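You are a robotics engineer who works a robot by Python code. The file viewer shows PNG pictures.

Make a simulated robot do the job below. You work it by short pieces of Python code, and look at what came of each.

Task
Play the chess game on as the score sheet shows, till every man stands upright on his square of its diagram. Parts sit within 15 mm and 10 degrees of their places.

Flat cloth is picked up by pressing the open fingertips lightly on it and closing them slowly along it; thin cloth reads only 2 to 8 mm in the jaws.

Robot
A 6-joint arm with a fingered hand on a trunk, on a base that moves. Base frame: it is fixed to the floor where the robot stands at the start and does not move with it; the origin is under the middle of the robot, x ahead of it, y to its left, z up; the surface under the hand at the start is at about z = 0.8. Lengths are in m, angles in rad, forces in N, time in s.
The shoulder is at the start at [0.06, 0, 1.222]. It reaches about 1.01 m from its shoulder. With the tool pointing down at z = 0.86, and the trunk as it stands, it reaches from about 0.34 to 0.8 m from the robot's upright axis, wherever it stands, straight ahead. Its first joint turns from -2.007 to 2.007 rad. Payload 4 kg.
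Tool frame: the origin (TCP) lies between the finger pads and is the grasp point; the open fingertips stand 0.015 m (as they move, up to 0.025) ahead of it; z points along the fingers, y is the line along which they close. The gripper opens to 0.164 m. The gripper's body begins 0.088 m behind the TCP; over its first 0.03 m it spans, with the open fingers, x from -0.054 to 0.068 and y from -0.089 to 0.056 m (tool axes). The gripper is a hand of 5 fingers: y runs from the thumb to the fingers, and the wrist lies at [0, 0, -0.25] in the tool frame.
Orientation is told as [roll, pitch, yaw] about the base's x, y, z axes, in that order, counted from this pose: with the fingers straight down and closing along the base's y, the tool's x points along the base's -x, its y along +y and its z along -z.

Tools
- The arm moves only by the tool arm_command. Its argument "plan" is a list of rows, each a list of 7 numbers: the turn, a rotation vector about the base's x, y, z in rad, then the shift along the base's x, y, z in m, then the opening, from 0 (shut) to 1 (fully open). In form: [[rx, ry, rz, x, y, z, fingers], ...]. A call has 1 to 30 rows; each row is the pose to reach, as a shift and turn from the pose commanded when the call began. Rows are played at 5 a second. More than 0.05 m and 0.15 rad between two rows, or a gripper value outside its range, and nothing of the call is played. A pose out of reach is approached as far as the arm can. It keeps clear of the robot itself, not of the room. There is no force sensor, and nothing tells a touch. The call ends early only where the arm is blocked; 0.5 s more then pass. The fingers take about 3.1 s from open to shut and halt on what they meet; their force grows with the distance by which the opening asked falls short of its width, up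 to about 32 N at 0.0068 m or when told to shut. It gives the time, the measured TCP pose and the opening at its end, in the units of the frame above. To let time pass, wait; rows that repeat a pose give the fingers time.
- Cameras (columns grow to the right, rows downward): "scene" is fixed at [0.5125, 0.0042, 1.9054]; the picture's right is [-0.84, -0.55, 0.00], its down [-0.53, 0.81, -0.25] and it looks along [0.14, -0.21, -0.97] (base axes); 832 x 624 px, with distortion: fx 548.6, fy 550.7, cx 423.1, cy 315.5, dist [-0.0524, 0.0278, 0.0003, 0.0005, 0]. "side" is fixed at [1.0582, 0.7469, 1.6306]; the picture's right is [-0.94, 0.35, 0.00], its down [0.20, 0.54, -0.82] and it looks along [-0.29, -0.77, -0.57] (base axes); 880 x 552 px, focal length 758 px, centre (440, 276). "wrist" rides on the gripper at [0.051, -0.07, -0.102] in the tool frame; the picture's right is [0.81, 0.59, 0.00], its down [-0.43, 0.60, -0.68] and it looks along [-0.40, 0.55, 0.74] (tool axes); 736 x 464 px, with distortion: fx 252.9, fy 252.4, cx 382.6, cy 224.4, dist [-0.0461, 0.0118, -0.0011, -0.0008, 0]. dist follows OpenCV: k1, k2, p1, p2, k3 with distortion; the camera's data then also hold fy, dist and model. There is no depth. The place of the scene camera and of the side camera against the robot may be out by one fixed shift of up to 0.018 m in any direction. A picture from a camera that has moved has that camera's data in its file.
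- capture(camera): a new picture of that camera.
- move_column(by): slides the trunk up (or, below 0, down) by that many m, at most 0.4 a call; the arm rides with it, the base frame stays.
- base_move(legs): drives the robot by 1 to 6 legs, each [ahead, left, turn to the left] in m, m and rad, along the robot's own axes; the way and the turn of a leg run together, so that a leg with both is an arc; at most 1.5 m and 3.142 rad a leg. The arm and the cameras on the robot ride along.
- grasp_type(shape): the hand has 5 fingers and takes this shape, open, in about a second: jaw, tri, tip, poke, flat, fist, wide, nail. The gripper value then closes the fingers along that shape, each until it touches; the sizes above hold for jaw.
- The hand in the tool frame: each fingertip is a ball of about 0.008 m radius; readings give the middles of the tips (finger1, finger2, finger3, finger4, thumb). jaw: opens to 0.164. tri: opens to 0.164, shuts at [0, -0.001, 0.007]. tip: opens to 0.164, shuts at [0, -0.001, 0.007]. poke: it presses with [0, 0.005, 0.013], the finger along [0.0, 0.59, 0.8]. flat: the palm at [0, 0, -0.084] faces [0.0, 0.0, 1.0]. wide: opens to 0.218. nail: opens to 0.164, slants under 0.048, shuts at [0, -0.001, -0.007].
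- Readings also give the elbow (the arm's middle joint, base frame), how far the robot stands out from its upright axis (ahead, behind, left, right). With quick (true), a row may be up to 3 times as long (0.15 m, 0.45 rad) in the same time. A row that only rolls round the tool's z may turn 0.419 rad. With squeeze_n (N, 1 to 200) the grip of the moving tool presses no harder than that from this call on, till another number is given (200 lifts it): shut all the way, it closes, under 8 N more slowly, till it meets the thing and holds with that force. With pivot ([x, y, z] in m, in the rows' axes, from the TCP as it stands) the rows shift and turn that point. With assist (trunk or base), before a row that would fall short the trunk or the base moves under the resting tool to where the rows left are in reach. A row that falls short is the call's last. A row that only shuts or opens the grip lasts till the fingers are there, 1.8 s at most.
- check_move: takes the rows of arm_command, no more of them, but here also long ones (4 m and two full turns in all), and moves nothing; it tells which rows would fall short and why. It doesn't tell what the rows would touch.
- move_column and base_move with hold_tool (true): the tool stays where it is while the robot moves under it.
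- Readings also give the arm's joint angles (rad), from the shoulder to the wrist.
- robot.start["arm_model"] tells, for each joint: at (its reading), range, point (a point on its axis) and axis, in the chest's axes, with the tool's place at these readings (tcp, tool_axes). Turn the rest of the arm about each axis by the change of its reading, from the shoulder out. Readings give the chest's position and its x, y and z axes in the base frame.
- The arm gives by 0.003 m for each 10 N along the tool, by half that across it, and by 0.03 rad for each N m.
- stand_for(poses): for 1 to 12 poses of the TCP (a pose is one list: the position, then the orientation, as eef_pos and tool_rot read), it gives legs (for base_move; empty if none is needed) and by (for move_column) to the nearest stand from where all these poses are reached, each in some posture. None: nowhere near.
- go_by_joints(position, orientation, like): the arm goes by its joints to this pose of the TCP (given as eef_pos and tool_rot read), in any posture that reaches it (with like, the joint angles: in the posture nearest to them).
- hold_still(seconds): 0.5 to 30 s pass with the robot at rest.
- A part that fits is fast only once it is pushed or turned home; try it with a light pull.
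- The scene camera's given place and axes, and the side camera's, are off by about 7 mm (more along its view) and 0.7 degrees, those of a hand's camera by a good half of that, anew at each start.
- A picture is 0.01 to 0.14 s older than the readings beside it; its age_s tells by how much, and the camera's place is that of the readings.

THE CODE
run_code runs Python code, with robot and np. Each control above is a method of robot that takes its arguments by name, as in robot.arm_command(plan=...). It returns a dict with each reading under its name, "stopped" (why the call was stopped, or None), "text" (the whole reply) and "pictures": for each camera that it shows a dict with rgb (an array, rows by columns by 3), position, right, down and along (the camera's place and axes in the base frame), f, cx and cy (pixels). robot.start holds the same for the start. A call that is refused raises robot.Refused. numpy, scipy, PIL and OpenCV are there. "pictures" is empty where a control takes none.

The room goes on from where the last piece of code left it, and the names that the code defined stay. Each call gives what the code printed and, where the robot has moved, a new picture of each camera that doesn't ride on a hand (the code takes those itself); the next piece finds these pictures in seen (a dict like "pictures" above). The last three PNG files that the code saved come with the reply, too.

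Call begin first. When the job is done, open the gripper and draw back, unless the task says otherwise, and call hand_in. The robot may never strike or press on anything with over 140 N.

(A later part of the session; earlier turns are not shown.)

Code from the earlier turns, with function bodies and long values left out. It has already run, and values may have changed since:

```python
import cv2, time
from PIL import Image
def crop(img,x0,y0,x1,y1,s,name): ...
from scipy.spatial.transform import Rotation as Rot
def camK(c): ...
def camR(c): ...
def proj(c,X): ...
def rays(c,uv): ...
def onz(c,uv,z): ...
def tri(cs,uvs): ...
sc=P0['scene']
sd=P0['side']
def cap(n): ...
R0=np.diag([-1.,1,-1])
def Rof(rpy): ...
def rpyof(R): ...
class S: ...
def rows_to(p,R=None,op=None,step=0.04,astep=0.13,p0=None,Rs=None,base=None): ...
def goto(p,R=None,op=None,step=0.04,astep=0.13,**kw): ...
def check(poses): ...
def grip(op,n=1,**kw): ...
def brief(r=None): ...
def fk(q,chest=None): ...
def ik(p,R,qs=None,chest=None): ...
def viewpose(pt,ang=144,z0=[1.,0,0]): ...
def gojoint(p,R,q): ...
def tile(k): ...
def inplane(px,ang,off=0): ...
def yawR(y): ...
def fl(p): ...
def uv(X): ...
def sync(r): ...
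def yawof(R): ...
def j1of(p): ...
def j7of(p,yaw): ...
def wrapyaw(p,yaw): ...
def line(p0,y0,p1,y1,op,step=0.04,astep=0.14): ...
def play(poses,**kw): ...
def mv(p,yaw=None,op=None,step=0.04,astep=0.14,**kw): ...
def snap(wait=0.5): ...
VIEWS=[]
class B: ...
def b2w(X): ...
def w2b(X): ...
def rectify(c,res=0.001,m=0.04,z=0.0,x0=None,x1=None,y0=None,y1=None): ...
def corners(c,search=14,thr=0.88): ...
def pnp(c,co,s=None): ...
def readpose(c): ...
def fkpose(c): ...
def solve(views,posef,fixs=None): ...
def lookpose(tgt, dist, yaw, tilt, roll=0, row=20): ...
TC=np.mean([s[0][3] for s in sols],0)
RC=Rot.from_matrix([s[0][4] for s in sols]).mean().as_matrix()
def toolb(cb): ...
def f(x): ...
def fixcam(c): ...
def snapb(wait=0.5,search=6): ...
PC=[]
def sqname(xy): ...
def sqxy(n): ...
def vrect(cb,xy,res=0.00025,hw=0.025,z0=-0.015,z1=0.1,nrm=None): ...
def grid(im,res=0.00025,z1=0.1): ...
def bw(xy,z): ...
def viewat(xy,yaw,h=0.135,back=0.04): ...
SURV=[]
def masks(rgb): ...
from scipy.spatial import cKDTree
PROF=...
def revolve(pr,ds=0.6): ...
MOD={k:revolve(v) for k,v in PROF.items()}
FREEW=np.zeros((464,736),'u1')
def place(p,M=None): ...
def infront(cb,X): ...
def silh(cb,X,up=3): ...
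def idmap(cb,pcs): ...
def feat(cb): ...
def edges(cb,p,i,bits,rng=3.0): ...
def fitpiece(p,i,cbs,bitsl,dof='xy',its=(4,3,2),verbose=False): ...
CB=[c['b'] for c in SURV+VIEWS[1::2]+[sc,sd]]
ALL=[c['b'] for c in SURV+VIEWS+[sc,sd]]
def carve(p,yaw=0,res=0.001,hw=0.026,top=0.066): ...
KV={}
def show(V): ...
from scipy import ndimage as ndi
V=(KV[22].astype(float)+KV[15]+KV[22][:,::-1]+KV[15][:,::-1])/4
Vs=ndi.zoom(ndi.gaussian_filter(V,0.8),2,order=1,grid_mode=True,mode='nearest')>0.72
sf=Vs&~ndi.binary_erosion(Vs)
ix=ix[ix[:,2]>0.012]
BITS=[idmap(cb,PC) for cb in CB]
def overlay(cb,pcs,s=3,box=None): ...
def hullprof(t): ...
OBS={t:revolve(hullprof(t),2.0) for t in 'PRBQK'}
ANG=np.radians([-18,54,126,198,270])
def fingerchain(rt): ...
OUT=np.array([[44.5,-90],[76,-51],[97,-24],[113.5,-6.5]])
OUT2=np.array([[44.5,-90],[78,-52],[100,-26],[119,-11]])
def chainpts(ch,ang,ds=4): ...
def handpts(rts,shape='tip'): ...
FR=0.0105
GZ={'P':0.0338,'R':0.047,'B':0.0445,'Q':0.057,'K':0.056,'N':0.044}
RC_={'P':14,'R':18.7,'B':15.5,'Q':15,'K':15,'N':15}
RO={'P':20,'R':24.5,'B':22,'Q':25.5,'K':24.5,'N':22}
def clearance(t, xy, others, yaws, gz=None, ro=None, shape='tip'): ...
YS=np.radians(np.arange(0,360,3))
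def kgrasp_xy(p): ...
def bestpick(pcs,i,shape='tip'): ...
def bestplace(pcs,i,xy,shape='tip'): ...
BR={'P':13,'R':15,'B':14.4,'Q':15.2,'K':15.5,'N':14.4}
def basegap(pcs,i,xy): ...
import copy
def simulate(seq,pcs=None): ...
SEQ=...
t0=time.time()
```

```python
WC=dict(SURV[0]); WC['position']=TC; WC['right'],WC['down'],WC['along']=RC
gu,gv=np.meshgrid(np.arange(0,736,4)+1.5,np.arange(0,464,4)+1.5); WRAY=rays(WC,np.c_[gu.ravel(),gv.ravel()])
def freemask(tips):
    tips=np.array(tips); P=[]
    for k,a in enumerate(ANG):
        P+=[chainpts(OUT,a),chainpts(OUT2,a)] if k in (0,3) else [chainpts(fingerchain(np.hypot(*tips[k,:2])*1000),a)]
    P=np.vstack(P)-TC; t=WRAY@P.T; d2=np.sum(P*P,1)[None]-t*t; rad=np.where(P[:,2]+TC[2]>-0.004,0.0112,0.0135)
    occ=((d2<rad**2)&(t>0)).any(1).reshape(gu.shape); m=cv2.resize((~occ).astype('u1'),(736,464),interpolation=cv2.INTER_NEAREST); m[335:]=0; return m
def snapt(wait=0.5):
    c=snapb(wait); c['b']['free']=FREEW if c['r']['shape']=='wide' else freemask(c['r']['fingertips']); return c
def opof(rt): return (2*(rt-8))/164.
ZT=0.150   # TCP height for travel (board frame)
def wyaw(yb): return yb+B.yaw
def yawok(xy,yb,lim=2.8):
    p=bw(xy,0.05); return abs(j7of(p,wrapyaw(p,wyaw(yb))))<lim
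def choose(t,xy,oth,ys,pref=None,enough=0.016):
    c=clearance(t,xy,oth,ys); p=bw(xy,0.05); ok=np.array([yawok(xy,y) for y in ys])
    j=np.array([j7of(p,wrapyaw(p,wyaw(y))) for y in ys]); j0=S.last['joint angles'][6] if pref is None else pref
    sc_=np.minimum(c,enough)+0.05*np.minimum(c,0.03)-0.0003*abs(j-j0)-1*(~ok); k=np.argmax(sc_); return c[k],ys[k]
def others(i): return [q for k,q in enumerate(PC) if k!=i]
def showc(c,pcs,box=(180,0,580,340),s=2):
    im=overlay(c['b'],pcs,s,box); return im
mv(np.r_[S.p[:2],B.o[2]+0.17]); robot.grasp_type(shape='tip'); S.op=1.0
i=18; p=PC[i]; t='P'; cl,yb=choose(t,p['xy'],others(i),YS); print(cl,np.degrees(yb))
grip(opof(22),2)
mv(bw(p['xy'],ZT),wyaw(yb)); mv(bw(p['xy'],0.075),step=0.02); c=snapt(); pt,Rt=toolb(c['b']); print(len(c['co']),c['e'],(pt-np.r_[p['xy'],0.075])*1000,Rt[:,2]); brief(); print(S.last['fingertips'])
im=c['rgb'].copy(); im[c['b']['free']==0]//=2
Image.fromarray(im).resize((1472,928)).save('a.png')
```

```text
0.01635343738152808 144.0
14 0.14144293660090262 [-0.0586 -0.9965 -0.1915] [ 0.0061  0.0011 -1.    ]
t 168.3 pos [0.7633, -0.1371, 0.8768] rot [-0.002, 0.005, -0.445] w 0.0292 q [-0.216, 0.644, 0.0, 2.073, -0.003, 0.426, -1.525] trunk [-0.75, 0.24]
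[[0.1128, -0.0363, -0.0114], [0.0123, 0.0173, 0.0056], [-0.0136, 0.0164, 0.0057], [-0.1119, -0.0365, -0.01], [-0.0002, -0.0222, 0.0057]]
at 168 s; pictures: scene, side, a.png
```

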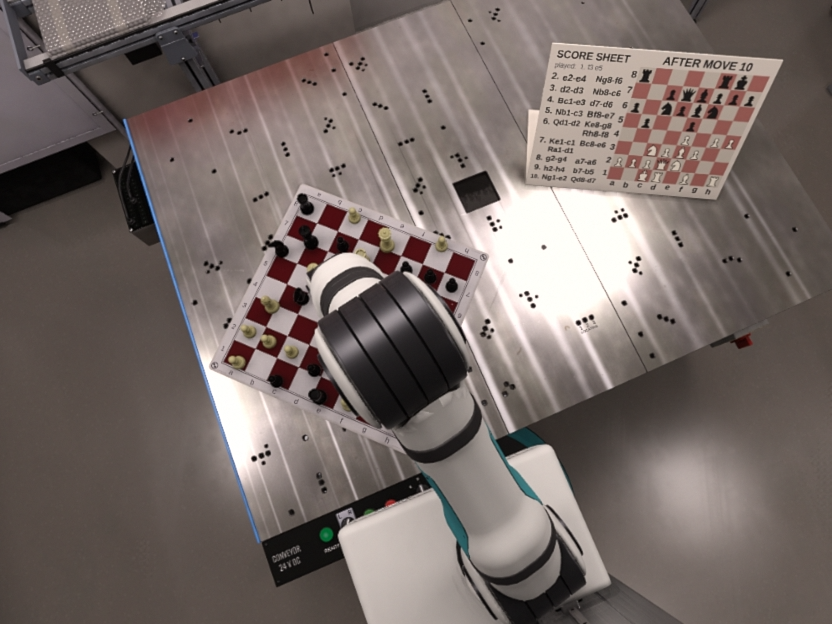

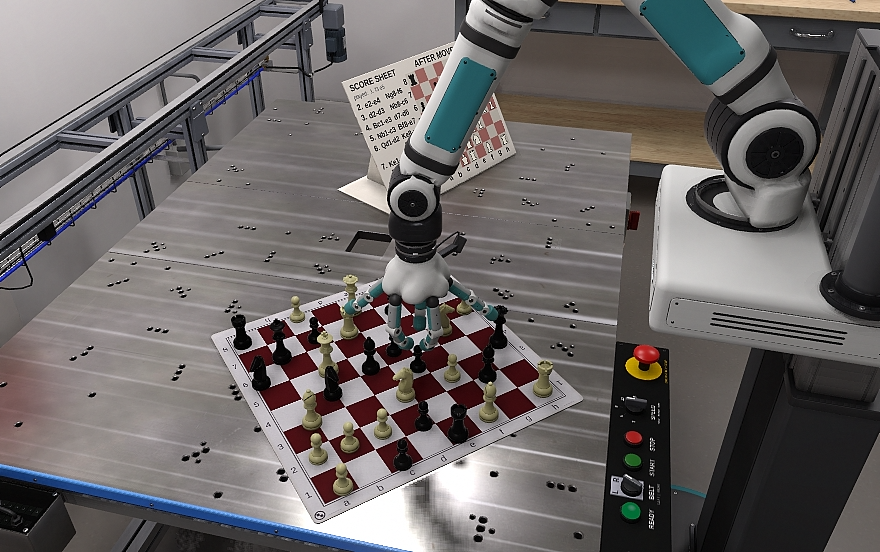

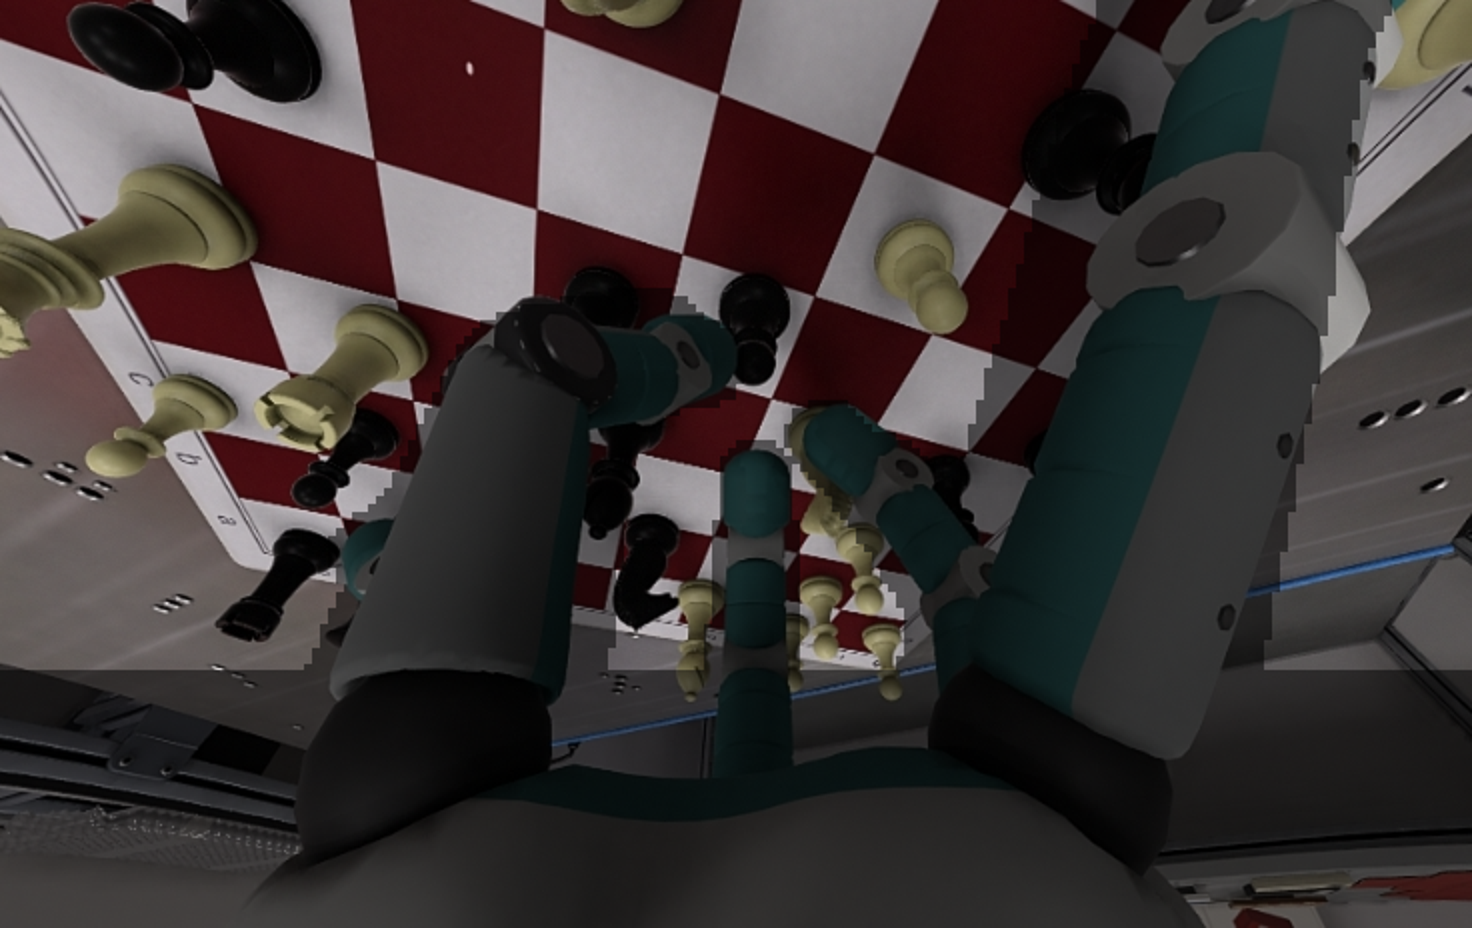

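```python
corr=np.r_[p['xy'],0.075]-pt
tg=np.r_[p['xy'],GZ[t]+0.0065]
mv(b2w(np.r_[p['xy'],0.07]+corr)[0]); mv(b2w(tg+corr)[0],step=0.008); c1=snapt(); pt1,Rt=toolb(c1['b']); print(len(c1['co']),c1['e'],(pt1-tg)*1000)
q=copy.deepcopy(p); print(fitpiece(q,i,[c1['b']],[None]),(q['xy']-p['xy'])*1000)
r=grip(0,2,squeeze_n=5); brief(); c2=snapt(); brief(); print(S.last['fingertips'])
q2=copy.deepcopy(p); print(fitpiece(q2,i,[c2['b']],[None],dof='xyt'),(q2['xy']-p['xy'])*1000,q2['tilt'])
bx=(300,130,460,290)
Image.fromarray(np.hstack([overlay(c1['b'],[p],5,bx),overlay(c2['b'],[p],5,bx)])).save('a.png')
```

```text
13 0.16613271317188408 [-0.3972  0.5043  0.2864]
{'n': 86, 'frac': np.float64(0.9540229885057471), 'mad': np.float64(0.1638244932954522), 'bias': np.float64(0.12010702625481859), 'nv': 1} [0.4701 0.0234]
t 172.5 pos [0.7633, -0.1395, 0.8431] rot [-0.001, 0.003, -0.445] w 0.0082 q [-0.213, 0.733, 0.0, 2.044, -0.003, 0.368, -1.527] trunk [-0.75, 0.24]
t 173.0 pos [0.7633, -0.1395, 0.8431] rot [-0.001, 0.003, -0.445] w 0.0082 q [-0.213, 0.731, 0.0, 2.044, -0.003, 0.368, -1.527] trunk [-0.75, 0.24]
[[0.0939, -0.0305, 0.0032], [0.0075, 0.0102, 0.0075], [-0.0072, 0.0087, 0.0067], [-0.0953, -0.0307, 0.0014], [-0.0001, -0.0139, 0.0067]]
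{'n': 55, 'frac': np.float64(1.0), 'mad': np.float64(0.10220594255187321), 'bias': np.float64(0.10710627133304511), 'nv': 1} [1.9825 0.9024] [-0.0031  0.0355]
at 173 s; pictures: scene, side, a.png
```

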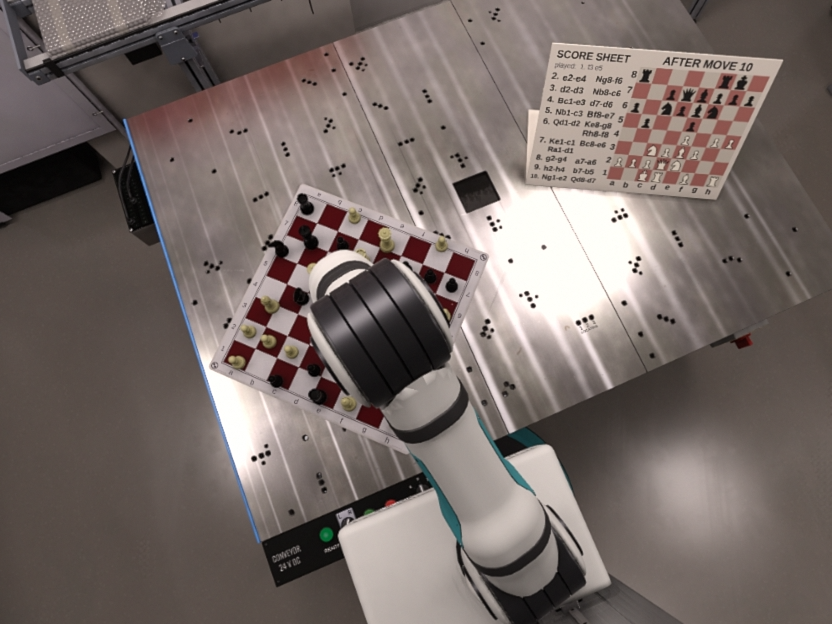

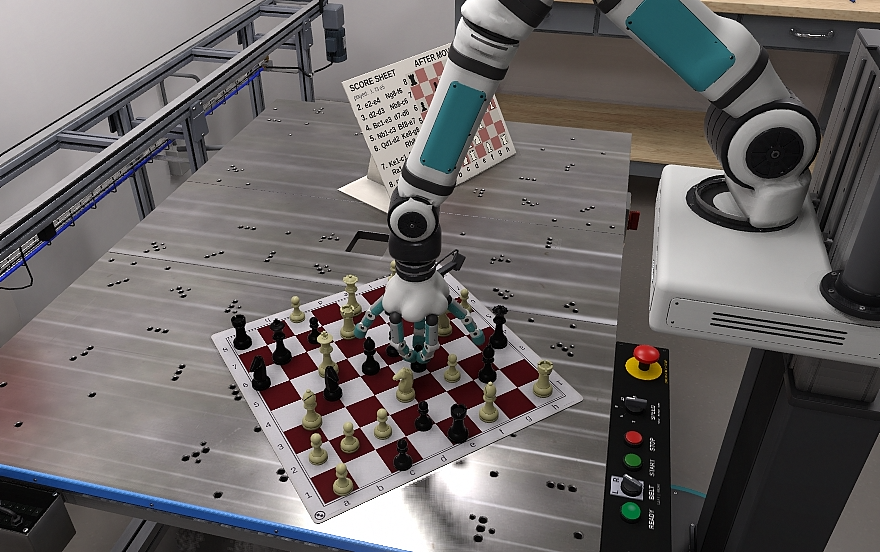

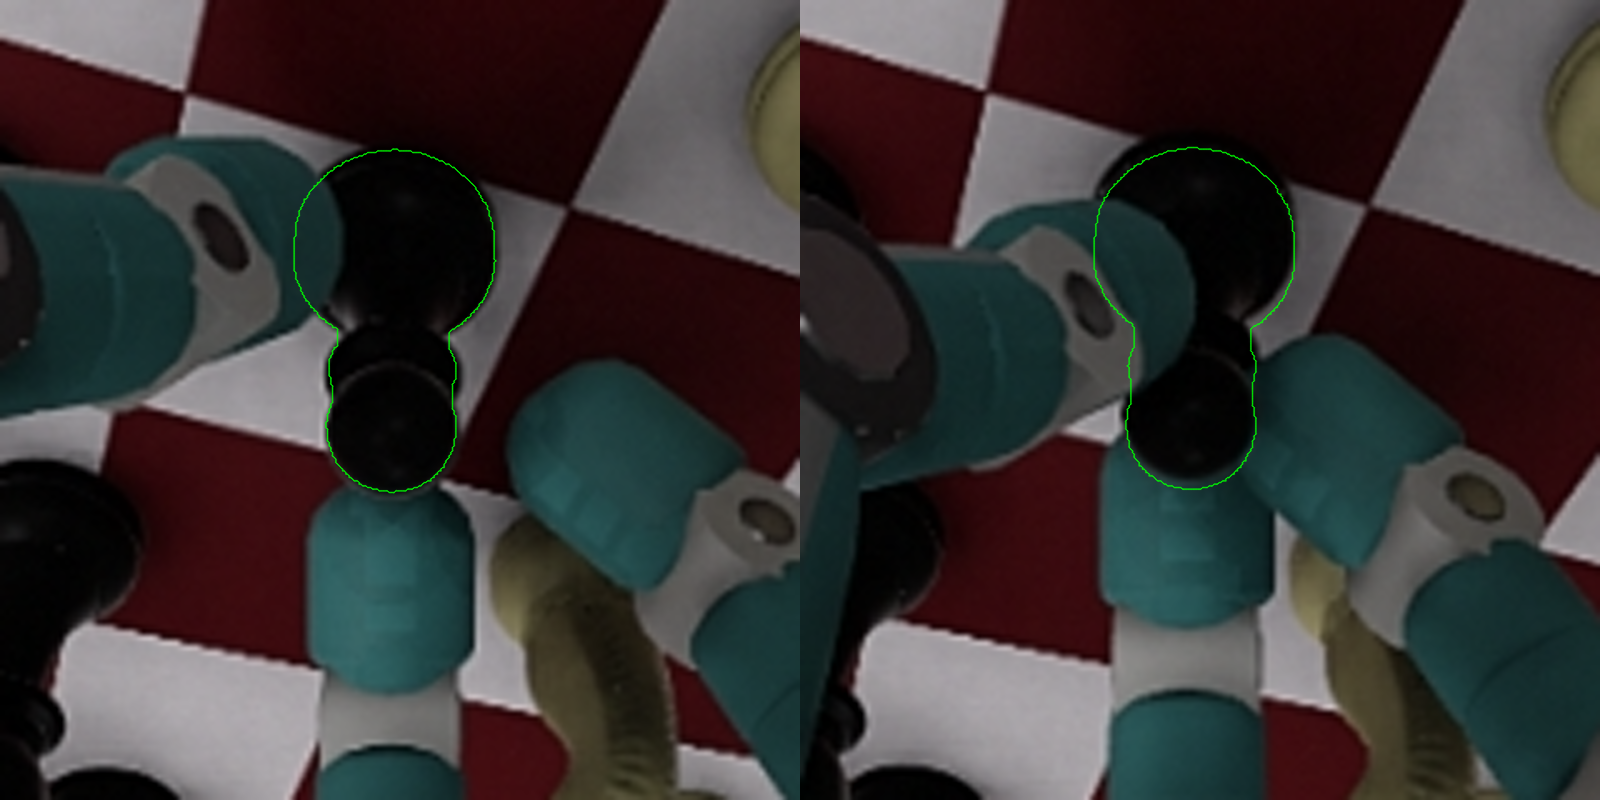

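```python
r=robot.hold_still(seconds=1.0); print(r['fingertips'])
mv(S.p+[0,0,0.012],step=0.004); c3=snapt(); brief(); print(S.last['fingertips'])
pt3,Rt3=toolb(c3['b']); print(pt3)
q3=copy.deepcopy(q2); q3['z']=0.012; print(fitpiece(q3,i,[c3['b']],[None],dof='xyt'),(q3['xy']-p['xy'])*1000,q3['tilt'],q3['z'])
def fixb(name,ref):
    c=cap(name); d=dict(ref['b']); d['rgb']=c['rgb']
    for k in ('fw','fb','mw','mb'): d.pop(k,None)
    return d
s=fixb('side',sd); u=proj(s,[np.r_[p['xy'],0.03]])[0].astype(int)
Image.fromarray(np.hstack([overlay(c3['b'],[q3],5,bx),overlay(s,[q3],8,(u[0]-50,u[1]-50,u[0]+50,u[1]+50))])).save('a.png')
```

```text
[[0.0939, -0.0305, 0.0032], [0.0075, 0.0102, 0.0075], [-0.0072, 0.0087, 0.0067], [-0.095, -0.03, 0.0022], [-0.0001, -0.0139, 0.0067]]
t 175.7 pos [0.7638, -0.1396, 0.8536] rot [-0.001, 0.005, -0.445] w 0.0085 q [-0.213, 0.703, 0.0, 2.054, -0.003, 0.387, -1.527] trunk [-0.75, 0.24]
[[0.0939, -0.0305, 0.0032], [0.0075, 0.0102, 0.0075], [-0.0056, 0.0093, 0.0074], [-0.0941, -0.0301, 0.0029], [0.0002, -0.0127, 0.0071]]
[0.2387 0.1708 0.0518]
{'n': 54, 'frac': np.float64(0.9642857142857143), 'mad': np.float64(0.07901371980570059), 'bias': np.float64(0.04094399541233759), 'nv': 1} [3.1286 1.9152] [ 0.0338 -0.0318] 0.012
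at 176 s; pictures: scene, side, a.png
```

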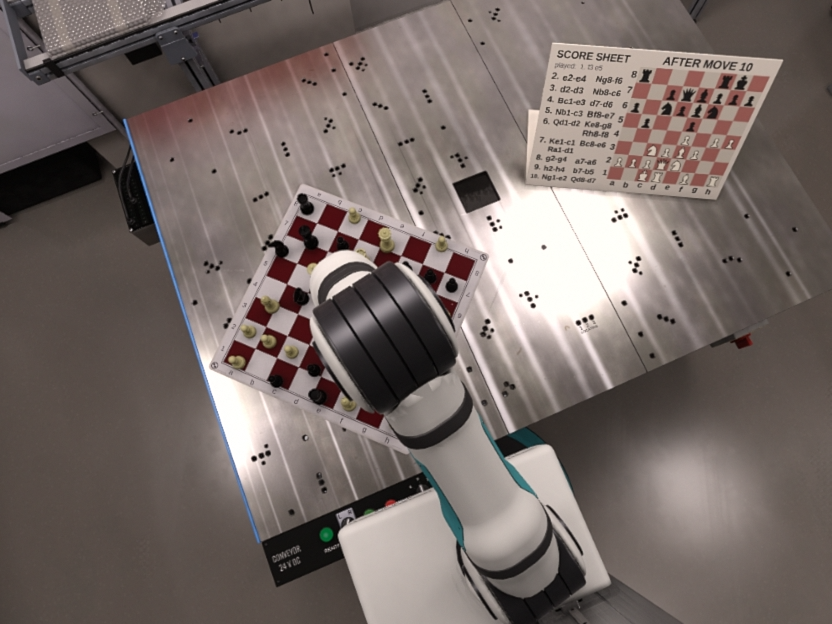

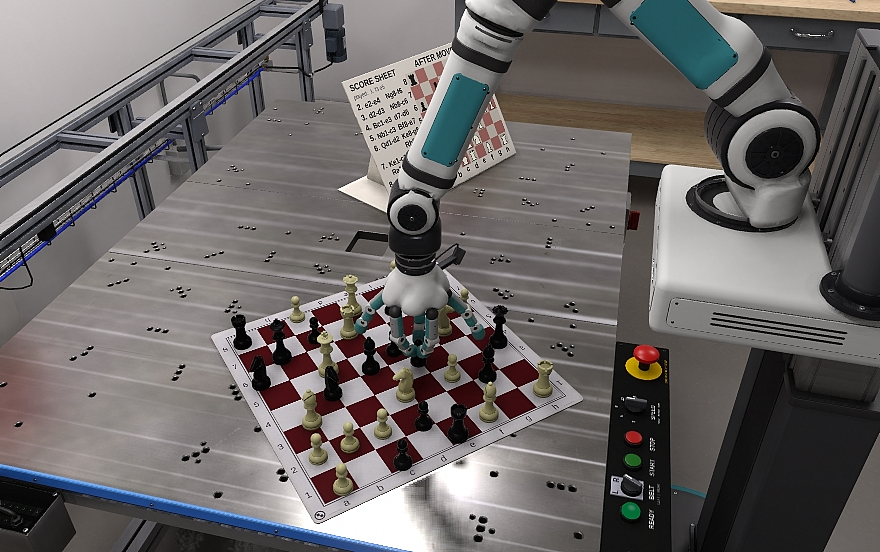

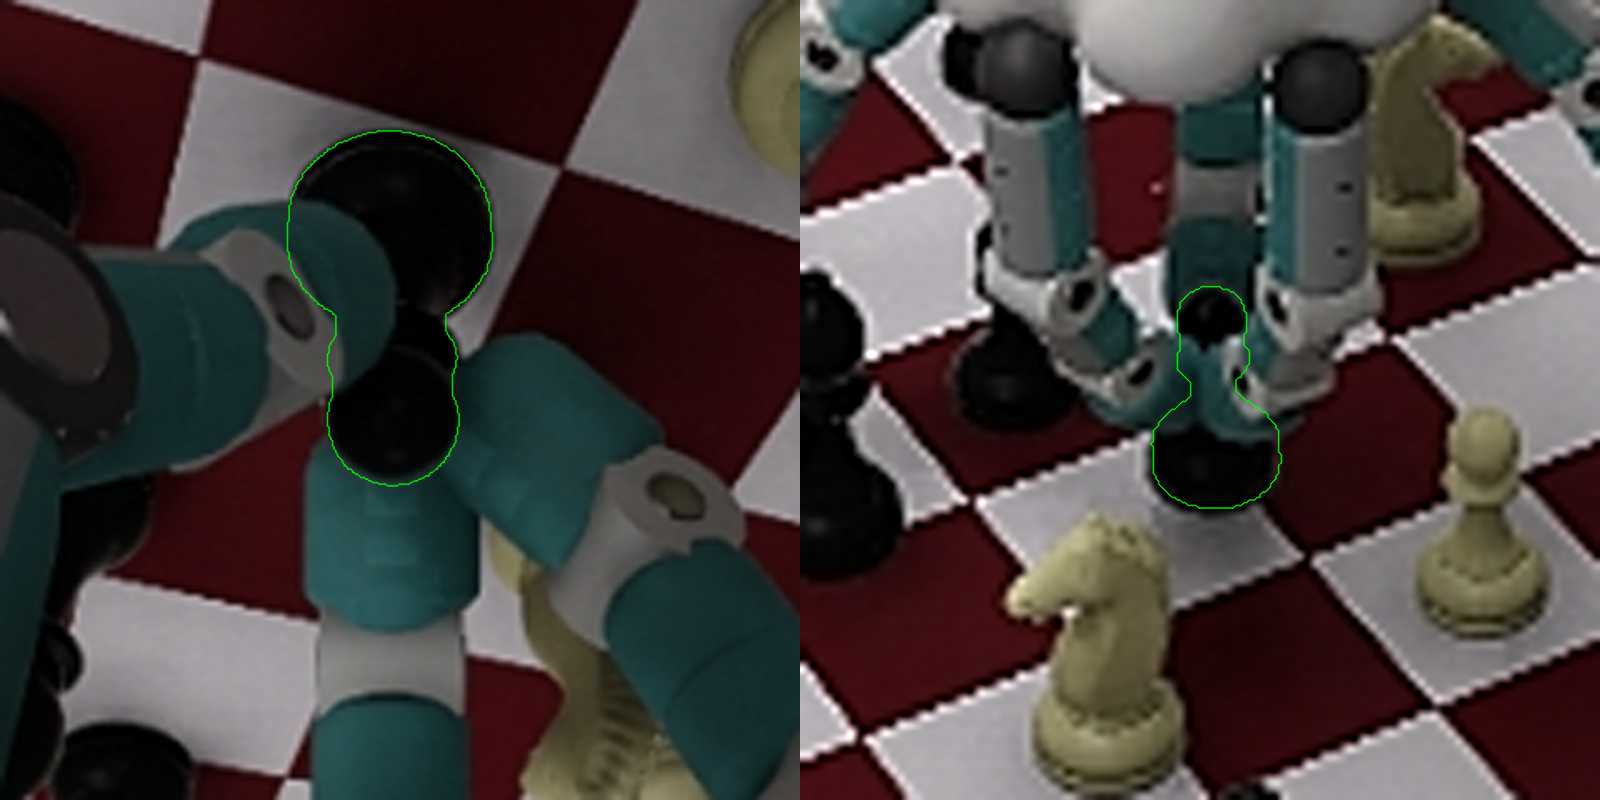

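```python
OUT3=np.array([[44.5,-90],[70,-47],[87,-17.5],[97.5,3.2]]); OUT4=np.array([[44.5,-90],[73,-49],[92,-21],[106,-2.5]])
def handpts(rts,shape='tip'):
    P=[]
    for k,a in enumerate(ANG):
        if shape=='tip' and k in (0,3): P+=[chainpts(o,a) for o in (OUT,OUT2,OUT3,OUT4)]
        else: P+=[chainpts(fingerchain(rt),a) for rt in rts]
    return np.vstack(P)
def freemask(tips):
    tips=np.array(tips); P=[]
    for k,a in enumerate(ANG):
        rr=np.hypot(*tips[k,:2])*1000
        P+=[chainpts(min((OUT,OUT2,OUT3,OUT4),key=lambda o:abs(o[-1,0]-rr)),a)] if k in (0,3) else [chainpts(fingerchain(rr),a)]
    P=np.vstack(P)-TC; t=WRAY@P.T; d2=np.sum(P*P,1)[None]-t*t; rad=np.where(P[:,2]+TC[2]>-0.004,0.0112,0.0135)
    occ=((d2<rad**2)&(t>0)).any(1).reshape(gu.shape); m=cv2.resize((~occ).astype('u1'),(736,464),interpolation=cv2.INTER_NEAREST); m[335:]=0; return m
RO['P']=21
class H: pass
H.i=18; H.gz=pt1[2]; H.yb=yb; H.off=Rot.from_euler('z',-yb).as_matrix()[:2,:2]@np.array([0.0022,0.0008]); H.kyaw=0; H.log=[]
def rz2(a): return np.array([[np.cos(a),-np.sin(a)],[np.sin(a),np.cos(a)]])
def vert(zb,step): mv(np.r_[S.p[:2],B.o[2]+zb],step=step)
def tile(c,pcs): return overlay(c['b'],pcs,3,(290,100,470,320))
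def carry(xy,yb=None,enough=0.016):
    i=H.i; p=PC[i]; t=p['t'][1]; xy=np.array(xy,float)
    if yb is None: cl,yb=choose(t,xy,others(i),YS,enough=enough)
    else: cl=clearance(t,xy,others(i),[yb])[0]
    print('place clearance %.1f yaw %.0f gap %.0f'%(cl*1000,np.degrees(yb),basegap(PC,i,xy))); assert cl>0.003 and basegap(PC,i,xy)>4
    vert(H.gz+0.105,0.02); txy=xy-rz2(yb)@H.off
    mv(bw(txy,H.gz+0.105),wyaw(yb),step=0.03); H.yb=yb; H.txy=txy; H.xy=xy
    c=snapt(); pt,_=toolb(c['b']); q=held(pt); s=fitpiece(q,i,[c['b']],[None],dof='xy'); d=q['xy']-held(pt)['xy']
    print(' above: w',S.last['grip_width'],'tcp err',np.round((pt-np.r_[txy,H.gz+0.105])*1000,1),'in-hand shift',np.round(d*1000,1),s and round(s['frac'],2)); H.log.append(tile(c,[q]))
    assert s is not None and s['frac']>0.5 and np.linalg.norm(d)<0.004
    return c
def held(pt):
    return dict(t=PC[H.i]['t'],xy=pt[:2]+rz2(H.yb)@H.off,z=pt[2]-H.gz,yaw=H.kyaw+H.yb,tilt=np.zeros(2))
def lower():
    i=H.i; vert(H.gz+0.05,0.02); vert(H.gz+0.010,0.01); c=snapt(); pt,_=toolb(c['b']); err=pt-np.r_[H.txy,H.gz+0.010]
    print(' low: corners',len(c['co']),'tcp err',np.round(err*1000,1)); assert np.linalg.norm(err)<0.004
    mv(S.p+B.R@(np.array([0,0,-0.010+0.0002])-err),step=0.003); c=snapt(); pt,_=toolb(c['b']); print(' down: dz',round((pt[2]-H.gz)*1000,1),'w',S.last['grip_width']); H.log.append(tile(c,[held(pt)]))
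def release():
    i=H.i; p=PC[i]; t=p['t'][1]; grip(opof(RO[t]),2); c=snapt(); pt,_=toolb(c['b'])
    q=held(pt); q['z']=0; s=fitpiece(q,i,[c['b']],[None],dof='xyr' if t=='N' else 'xy'); H.log.append(tile(c,[q]))
    print(' released: w',S.last['grip_width'],'off square',np.round((q['xy']-H.xy)*1000,1),'off hand',np.round((q['xy']-pt[:2])*1000,1),s and (round(s['frac'],2),round(s['mad'],2)))
    assert s is not None and s['frac']>0.6
    p['xy']=q['xy']; p['yaw']=q['yaw']; p['z']=0; p['tilt']=np.zeros(2); H.i=None; H.d=q['xy']-pt[:2]; H.c=c
def rise():
    d=H.d; 
    if np.linalg.norm(d)>0.0015 and np.linalg.norm(d)<0.005: mv(S.p+B.R@np.r_[d,0]*0.7)
    vert(H.gz+0.04,0.01); vert(ZT,0.03)
def savelog(name='a.png',n=3):
    L=H.log[-6:]; L=L+[np.zeros_like(L[0])]*(-len(L)%n); Image.fromarray(np.vstack([np.hstack(L[k:k+n]) for k in range(0,len(L),n)])).save(name); H.log=[]
try:
    carry(sqxy('h8')); lower(); release()
finally: savelog()
```

```text
place clearance 17.8 yaw 57 gap 22
 above: w 0.0085 tcp err [ 1.7  0.6 -0.5] in-hand shift [ 0.4 -0.6] 1.0
 low: corners 6 tcp err [ 1.1  0.3 -0.2]
 down: dz 0.4 w 0.0085
 released: w 0.0254 off square [-1.2  0.4] off hand [ 0.7 -1.5] (np.float64(0.86), np.float64(0.31))
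at 187 s; pictures: scene, side, a.png
```

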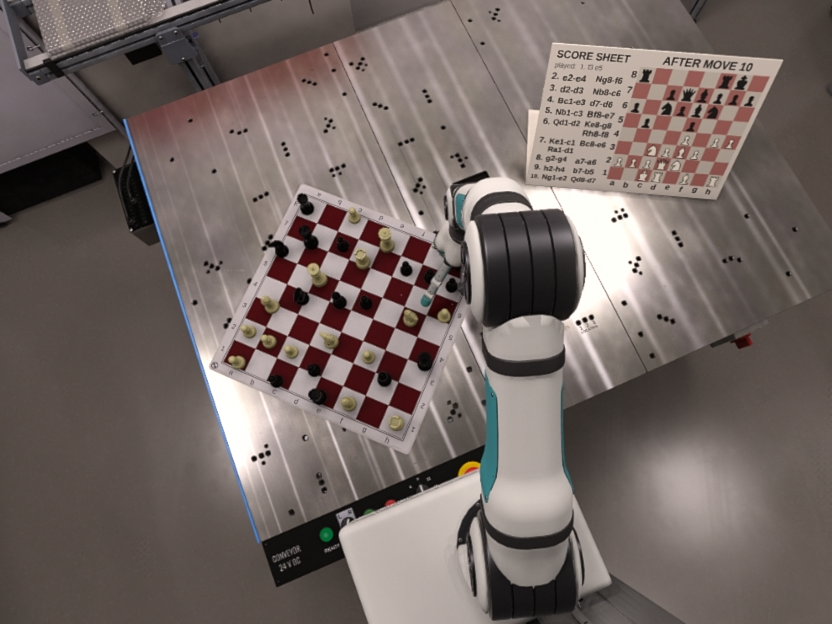

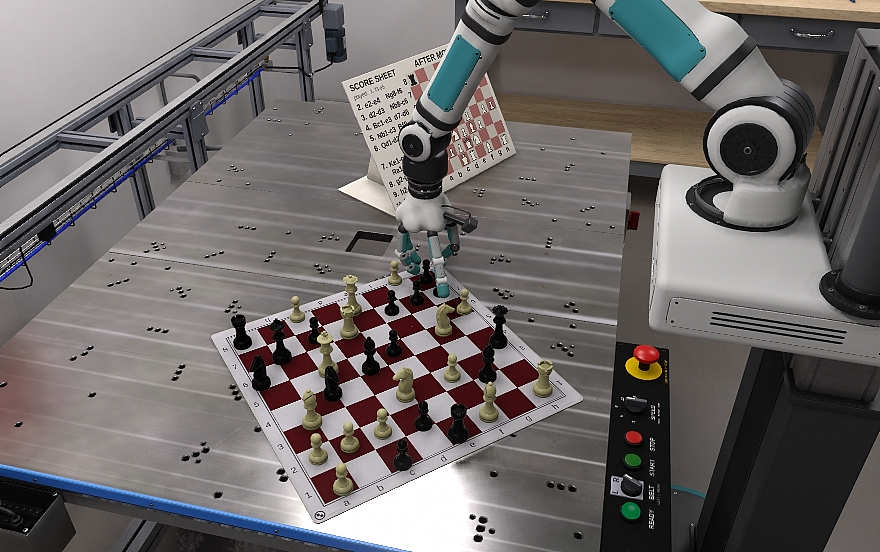

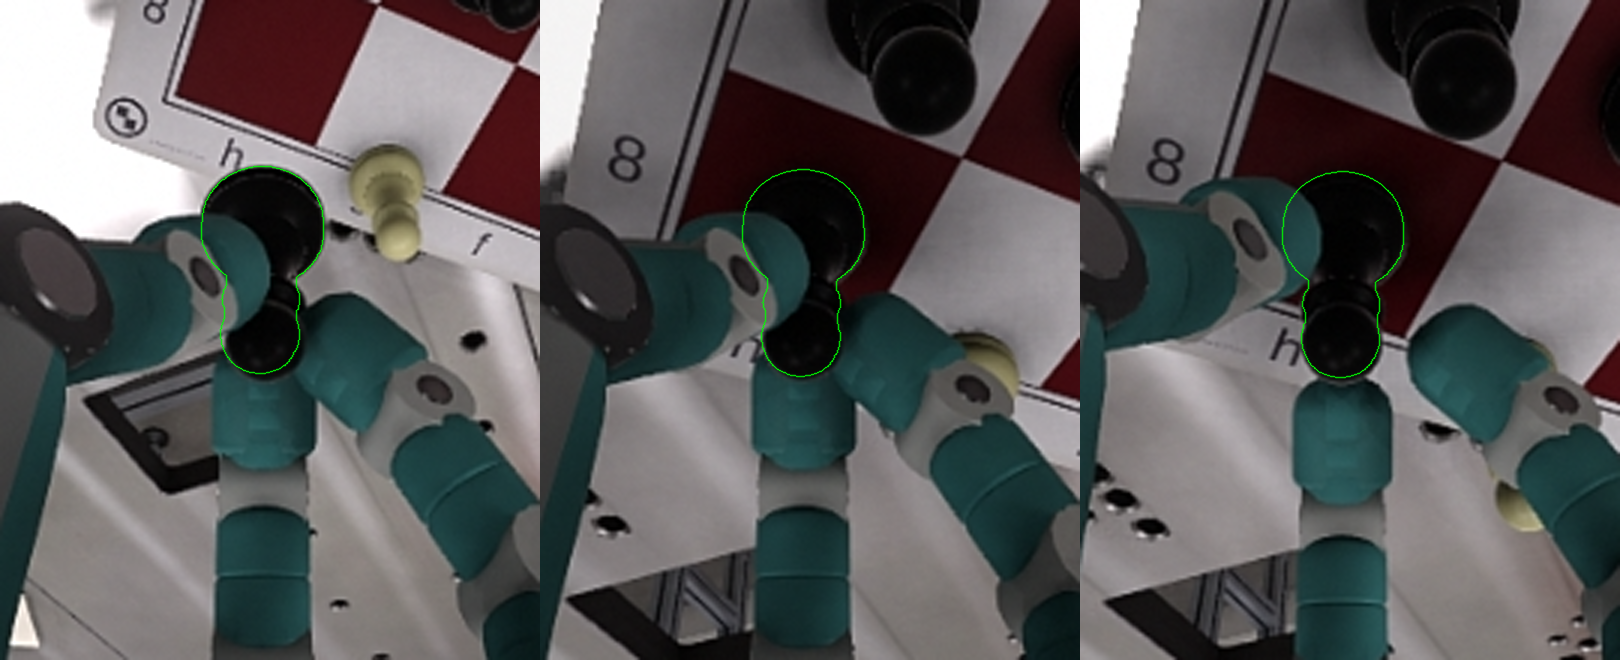

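```python
rise()
for op in [0.08,0.055,0.03,0.0]:
    r=grip(op,2); r=robot.hold_still(seconds=0.5); print(op,r['grip_width'],r['fingertips'])
def hover(i,yb=None,enough=0.016):
    p=PC[i]; t=p['t'][1]; gxy=kgrasp_xy(p) if t=='N' else p['xy'].copy()
    ys=YS if t!='N' else p['yaw']+np.radians([0,180])
    if yb is None: cl,yb=choose(t,gxy,others(i),ys,enough=enough)
    else: cl=clearance(t,gxy,others(i),[yb])[0]
    print('pick',i,p['t'],sqname(p['xy']),'clearance %.1f yaw %.0f'%(cl*1000,np.degrees(yb))); assert cl>0.003
    assert S.p[2]>B.o[2]+0.125
    top=MOD[t][:,2].max(); hz=top+0.028
    mv(bw(gxy,ZT),wyaw(yb),op=opof(RO[t])); grip(opof(RO[t]),1); vert(hz,0.02); c=snapt(); pt,_=toolb(c['b'])
    q=copy.deepcopy(p); s=fitpiece(q,i,[c['b']],[idmap(c['b'],PC)],dof='xy'); d=q['xy']-p['xy']; err=pt-np.r_[gxy,hz]
    print(' hover: corners',len(c['co']),'w',S.last['grip_width'],'tcp err',np.round(err*1000,1),'piece seen off',np.round(d*1000,1),s and round(s['frac'],2))
    assert s is not None and np.linalg.norm(d)<0.003 and np.linalg.norm(err)<0.004
    H.yb=yb; H.err=err; H.gxy=gxy+0.5*d; H.hz=hz; H.cand=i; p['xy']=p['xy']+0.5*d
def descend():
    i=H.cand; p=PC[i]; t=p['t'][1]; tg=np.r_[H.gxy,GZ[t]+0.0065]
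    mv(b2w(np.r_[H.gxy,H.hz-0.005]-H.err)[0]); mv(b2w(tg-H.err)[0],step=0.008); c=snapt(); pt,_=toolb(c['b']); H.log.append(tile(c,[p])); e=pt-tg
    q=copy.deepcopy(p); s=fitpiece(q,i,[c['b']],[None],dof='xy')
    print(' around: tcp err',np.round(e*1000,1),'piece seen off',np.round((q['xy']-p['xy'])*1000,1),s and round(s['frac'],2)); assert np.linalg.norm(e)<0.003 and np.linalg.norm(q['xy']-p['xy'])<0.003
    H.gz=pt[2]
def close(op=0,sq=5):
    i=H.cand; p=PC[i]; t=p['t'][1]; grip(op,2,squeeze_n=sq); print(' shut: w',S.last['grip_width'],S.last['fingertips']); assert S.last['grip_width']>0.004
    H.i=i; H.off=np.zeros(2); H.kyaw=p.get('yaw',0)-H.yb
def lift():
    i=H.i; p=PC[i]; t=p['t'][1]
    mv(S.p+[0,0,0.012],step=0.004); c=snapt(); pt,_=toolb(c['b']); q=held(pt); q['xy']=p['xy'].copy(); s=fitpiece(q,i,[c['b']],[None],dof='xyr' if t=='N' else 'xy'); H.log.append(tile(c,[q]))
    H.off=rz2(-H.yb)@(q['xy']-pt[:2]); H.kyaw=q['yaw']-H.yb
    q2=copy.deepcopy(q); s2=fitpiece(q2,i,[c['b']],[None],dof='xyt')
    print(' lifted: w',S.last['grip_width'],'off',np.round(H.off*1000,1),'kyaw',round(np.degrees(H.kyaw)),s and (round(s['frac'],2),round(s['mad'],2)),'tilt',np.round(np.degrees(q2['tilt']),1))
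    assert s is not None and s['frac']>0.6 and np.linalg.norm(H.off)<0.006
try:
    hover(3); descend(); close(); lift()
finally: savelog()
```

```text
0.08 0.0126 [[0.1129, -0.0356, -0.0115], [0.009, 0.012, 0.007], [-0.0091, 0.0118, 0.0071], [-0.1104, -0.0366, -0.0079], [0.0001, -0.0138, 0.0074]]
0.055 0.0086 [[0.1127, -0.0372, -0.0113], [0.0084, 0.0099, 0.0068], [-0.0084, 0.0105, 0.0074], [-0.1085, -0.0351, -0.0067], [0.0002, -0.012, 0.0069]]
0.03 0.0064 [[0.11, -0.0363, -0.0088], [0.0069, 0.0075, 0.0071], [-0.0065, 0.0092, 0.0056], [-0.11, -0.0363, -0.0093], [0.0001, -0.0097, 0.006]]
0.0 0.0 [[0.0981, -0.0318, 0.0014], [0.0054, 0.0048, 0.0105], [-0.006, 0.0051, 0.0089], [-0.0996, -0.0319, 0.0005], [-0.0005, -0.0058, 0.0074]]
pick 3 wP g8 clearance 24.0 yaw 162
 hover: corners 12 w 0.0256 tcp err [-0.  -0.5 -0.6] piece seen off [-0.  -0.3] 1.0
 around: tcp err [-0.2  0.5 -0.1] piece seen off [-0.  -0.1] 0.93
 shut: w 0.0118 [[0.1047, -0.0335, -0.0041], [0.0079, 0.0116, 0.0069], [-0.0079, 0.0123, 0.0062], [-0.101, -0.0332, -0.0024], [0.0002, -0.0119, 0.0057]]
 lifted: w 0.0113 off [ 0.1 -0.1] kyaw -162 (np.float64(0.98), np.float64(0.12)) tilt [-0.7  3.1]
at 208 s; pictures: scene, side, a.png
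```

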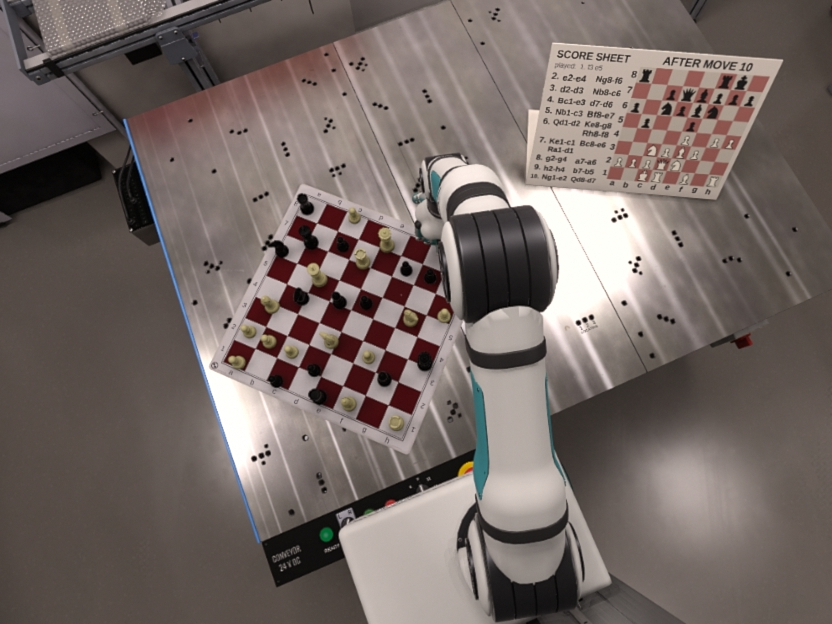

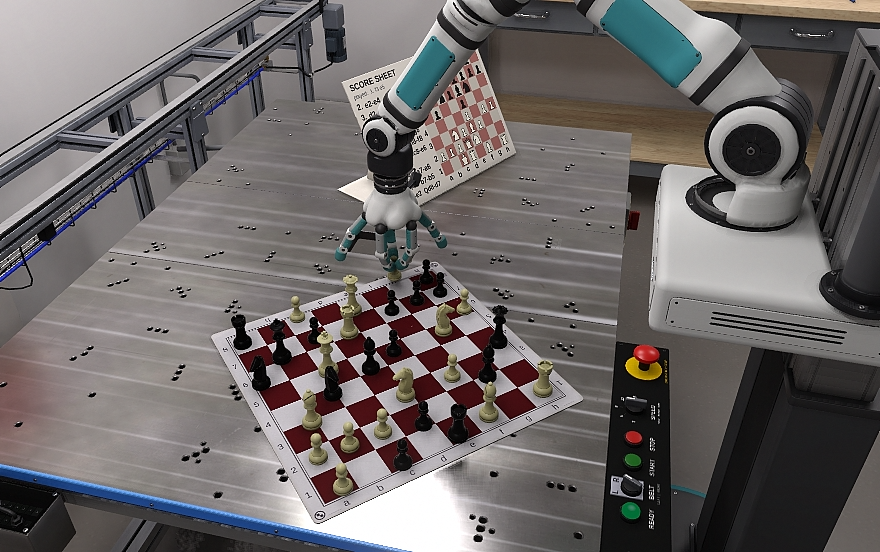

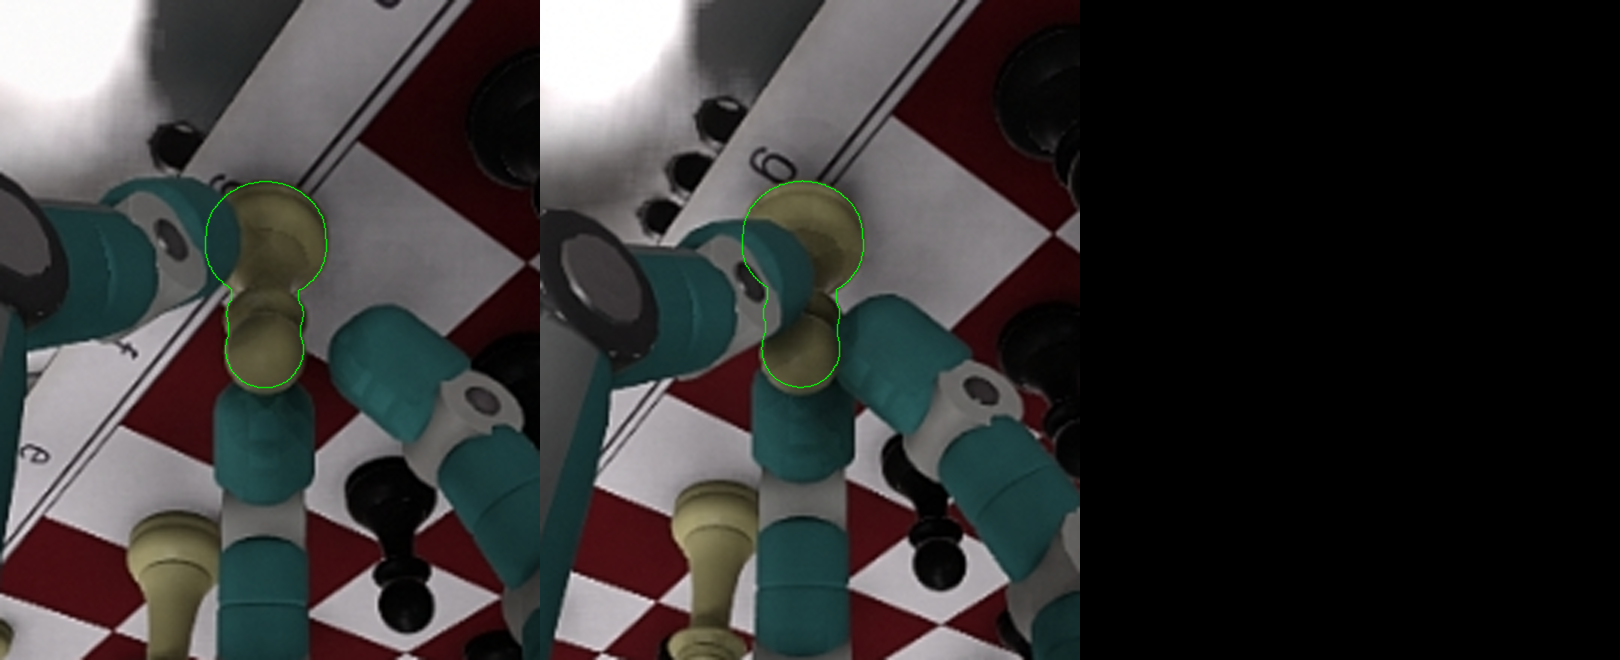

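```python
def audit(extra=[],thr=0.002):
    s=fixb('side',sd); c=snapt(); cbs=[s,c['b']]+extra; bl=[idmap(cb,PC) for cb in cbs]; bad=[]; weak=[]
    for i,p in enumerate(PC):
        q=copy.deepcopy(p); st=fitpiece(q,i,cbs,bl,its=(3,2))
        if st is None or st['frac']<0.6 or st['n']<40: weak.append(p['t']+sqname(p['xy'])); continue
        d=q['xy']-p['xy']
        if np.linalg.norm(d)>thr: bad.append((i,p['t']+sqname(p['xy']),np.round(d*1000,1).tolist(),round(st['frac'],2)))
    print(' audit: moved',bad,'unclear',weak); return s
try:
    carry(sqxy('e4')); lower(); release(); rise(); audit()
finally: savelog()
```

```text
place clearance 14.8 yaw 141 gap 23
 above: w 0.0108 tcp err [-1.1  0.5 -0.3] in-hand shift [-0.9 -0.4] 1.0
 low: corners 15 tcp err [-0.2  1.  -0.5]
 down: dz 0.9 w 0.0108
 released: w 0.0271 off square [-1.6 -0.8] off hand [-1.6 -0. ] (np.float64(0.98), np.float64(0.23))
 audit: moved [] unclear ['bPg7', 'bPh8']
at 223 s; pictures: scene, side, a.png
```

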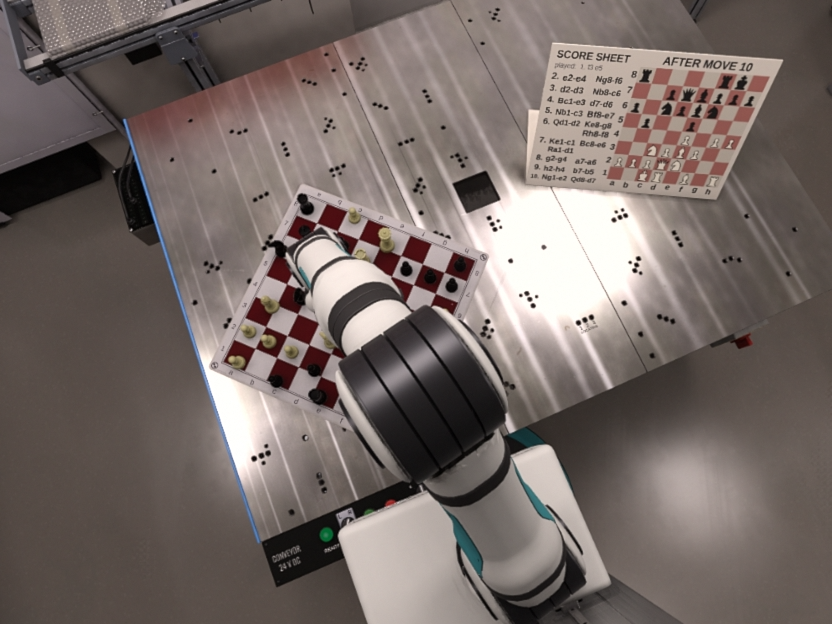

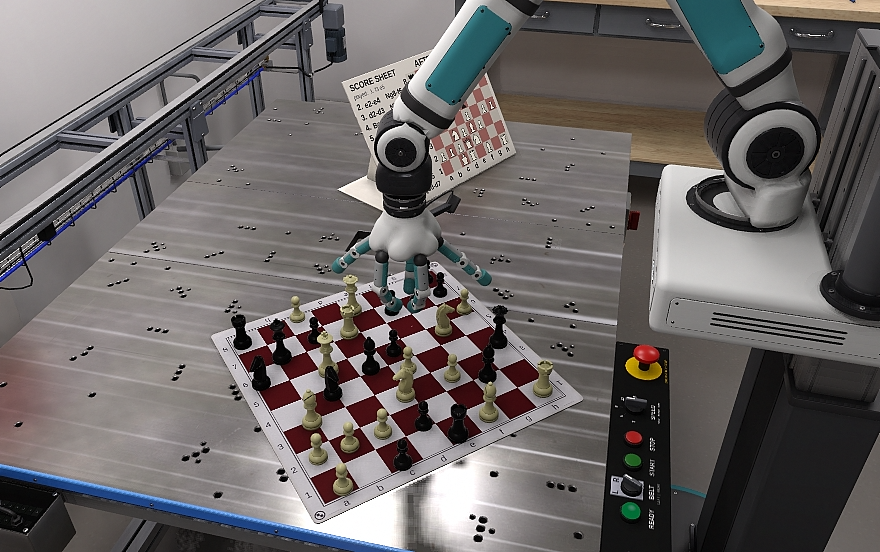

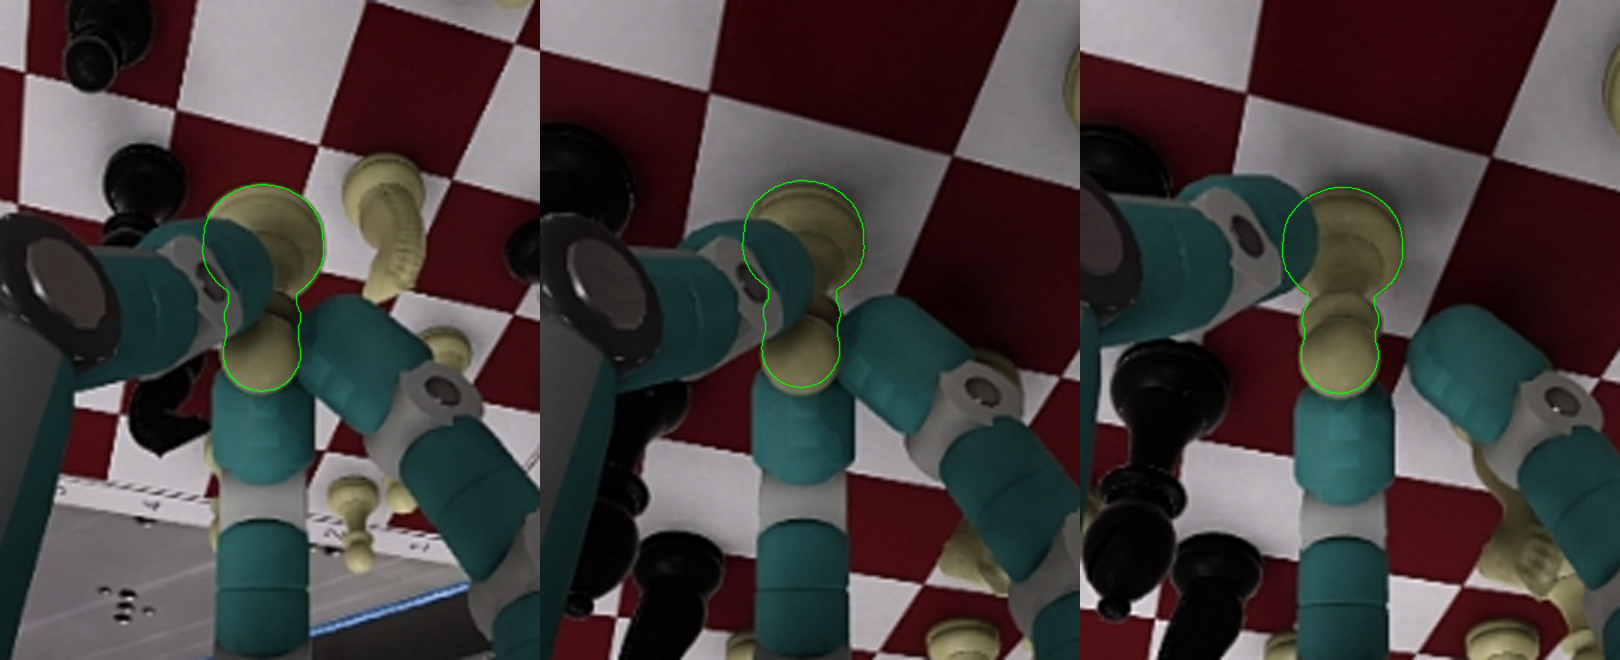

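```python
def kgrasp_xy(p): return p['xy']+0.0015*np.array([np.cos(p['yaw']),np.sin(p['yaw'])])
try:
    hover(10); descend(); close(); lift()
finally: savelog()
brief()
```

```text
pick 10 bN a6 clearance 8.9 yaw 397
 hover: corners 9 w 0.0281 tcp err [ 0.5  0.5 -0.1] piece seen off [-0.1 -0. ] 0.83
 around: tcp err [-0.4  0.1  0.2] piece seen off [0.6 0.1] 0.74
 shut: w 0.0088 [[0.1066, -0.0353, -0.0063], [0.0078, 0.0117, 0.0067], [-0.0077, 0.0122, 0.0057], [-0.1074, -0.0354, -0.006], [0.0003, -0.0118, 0.007]]
 lifted: w 0.0091 off [ 3.1 -0.3] kyaw -176 (np.float64(0.88), np.float64(0.11)) tilt [0.1 0.5]
t 233.4 pos [1.0082, -0.1876, 0.8646] rot [0.002, -0.003, -2.316] w 0.0091 q [-0.291, 1.169, 0.0, 1.033, -0.005, 0.934, 0.419] trunk [-0.75, 0.24]
at 233 s; pictures: scene, side, a.png
```

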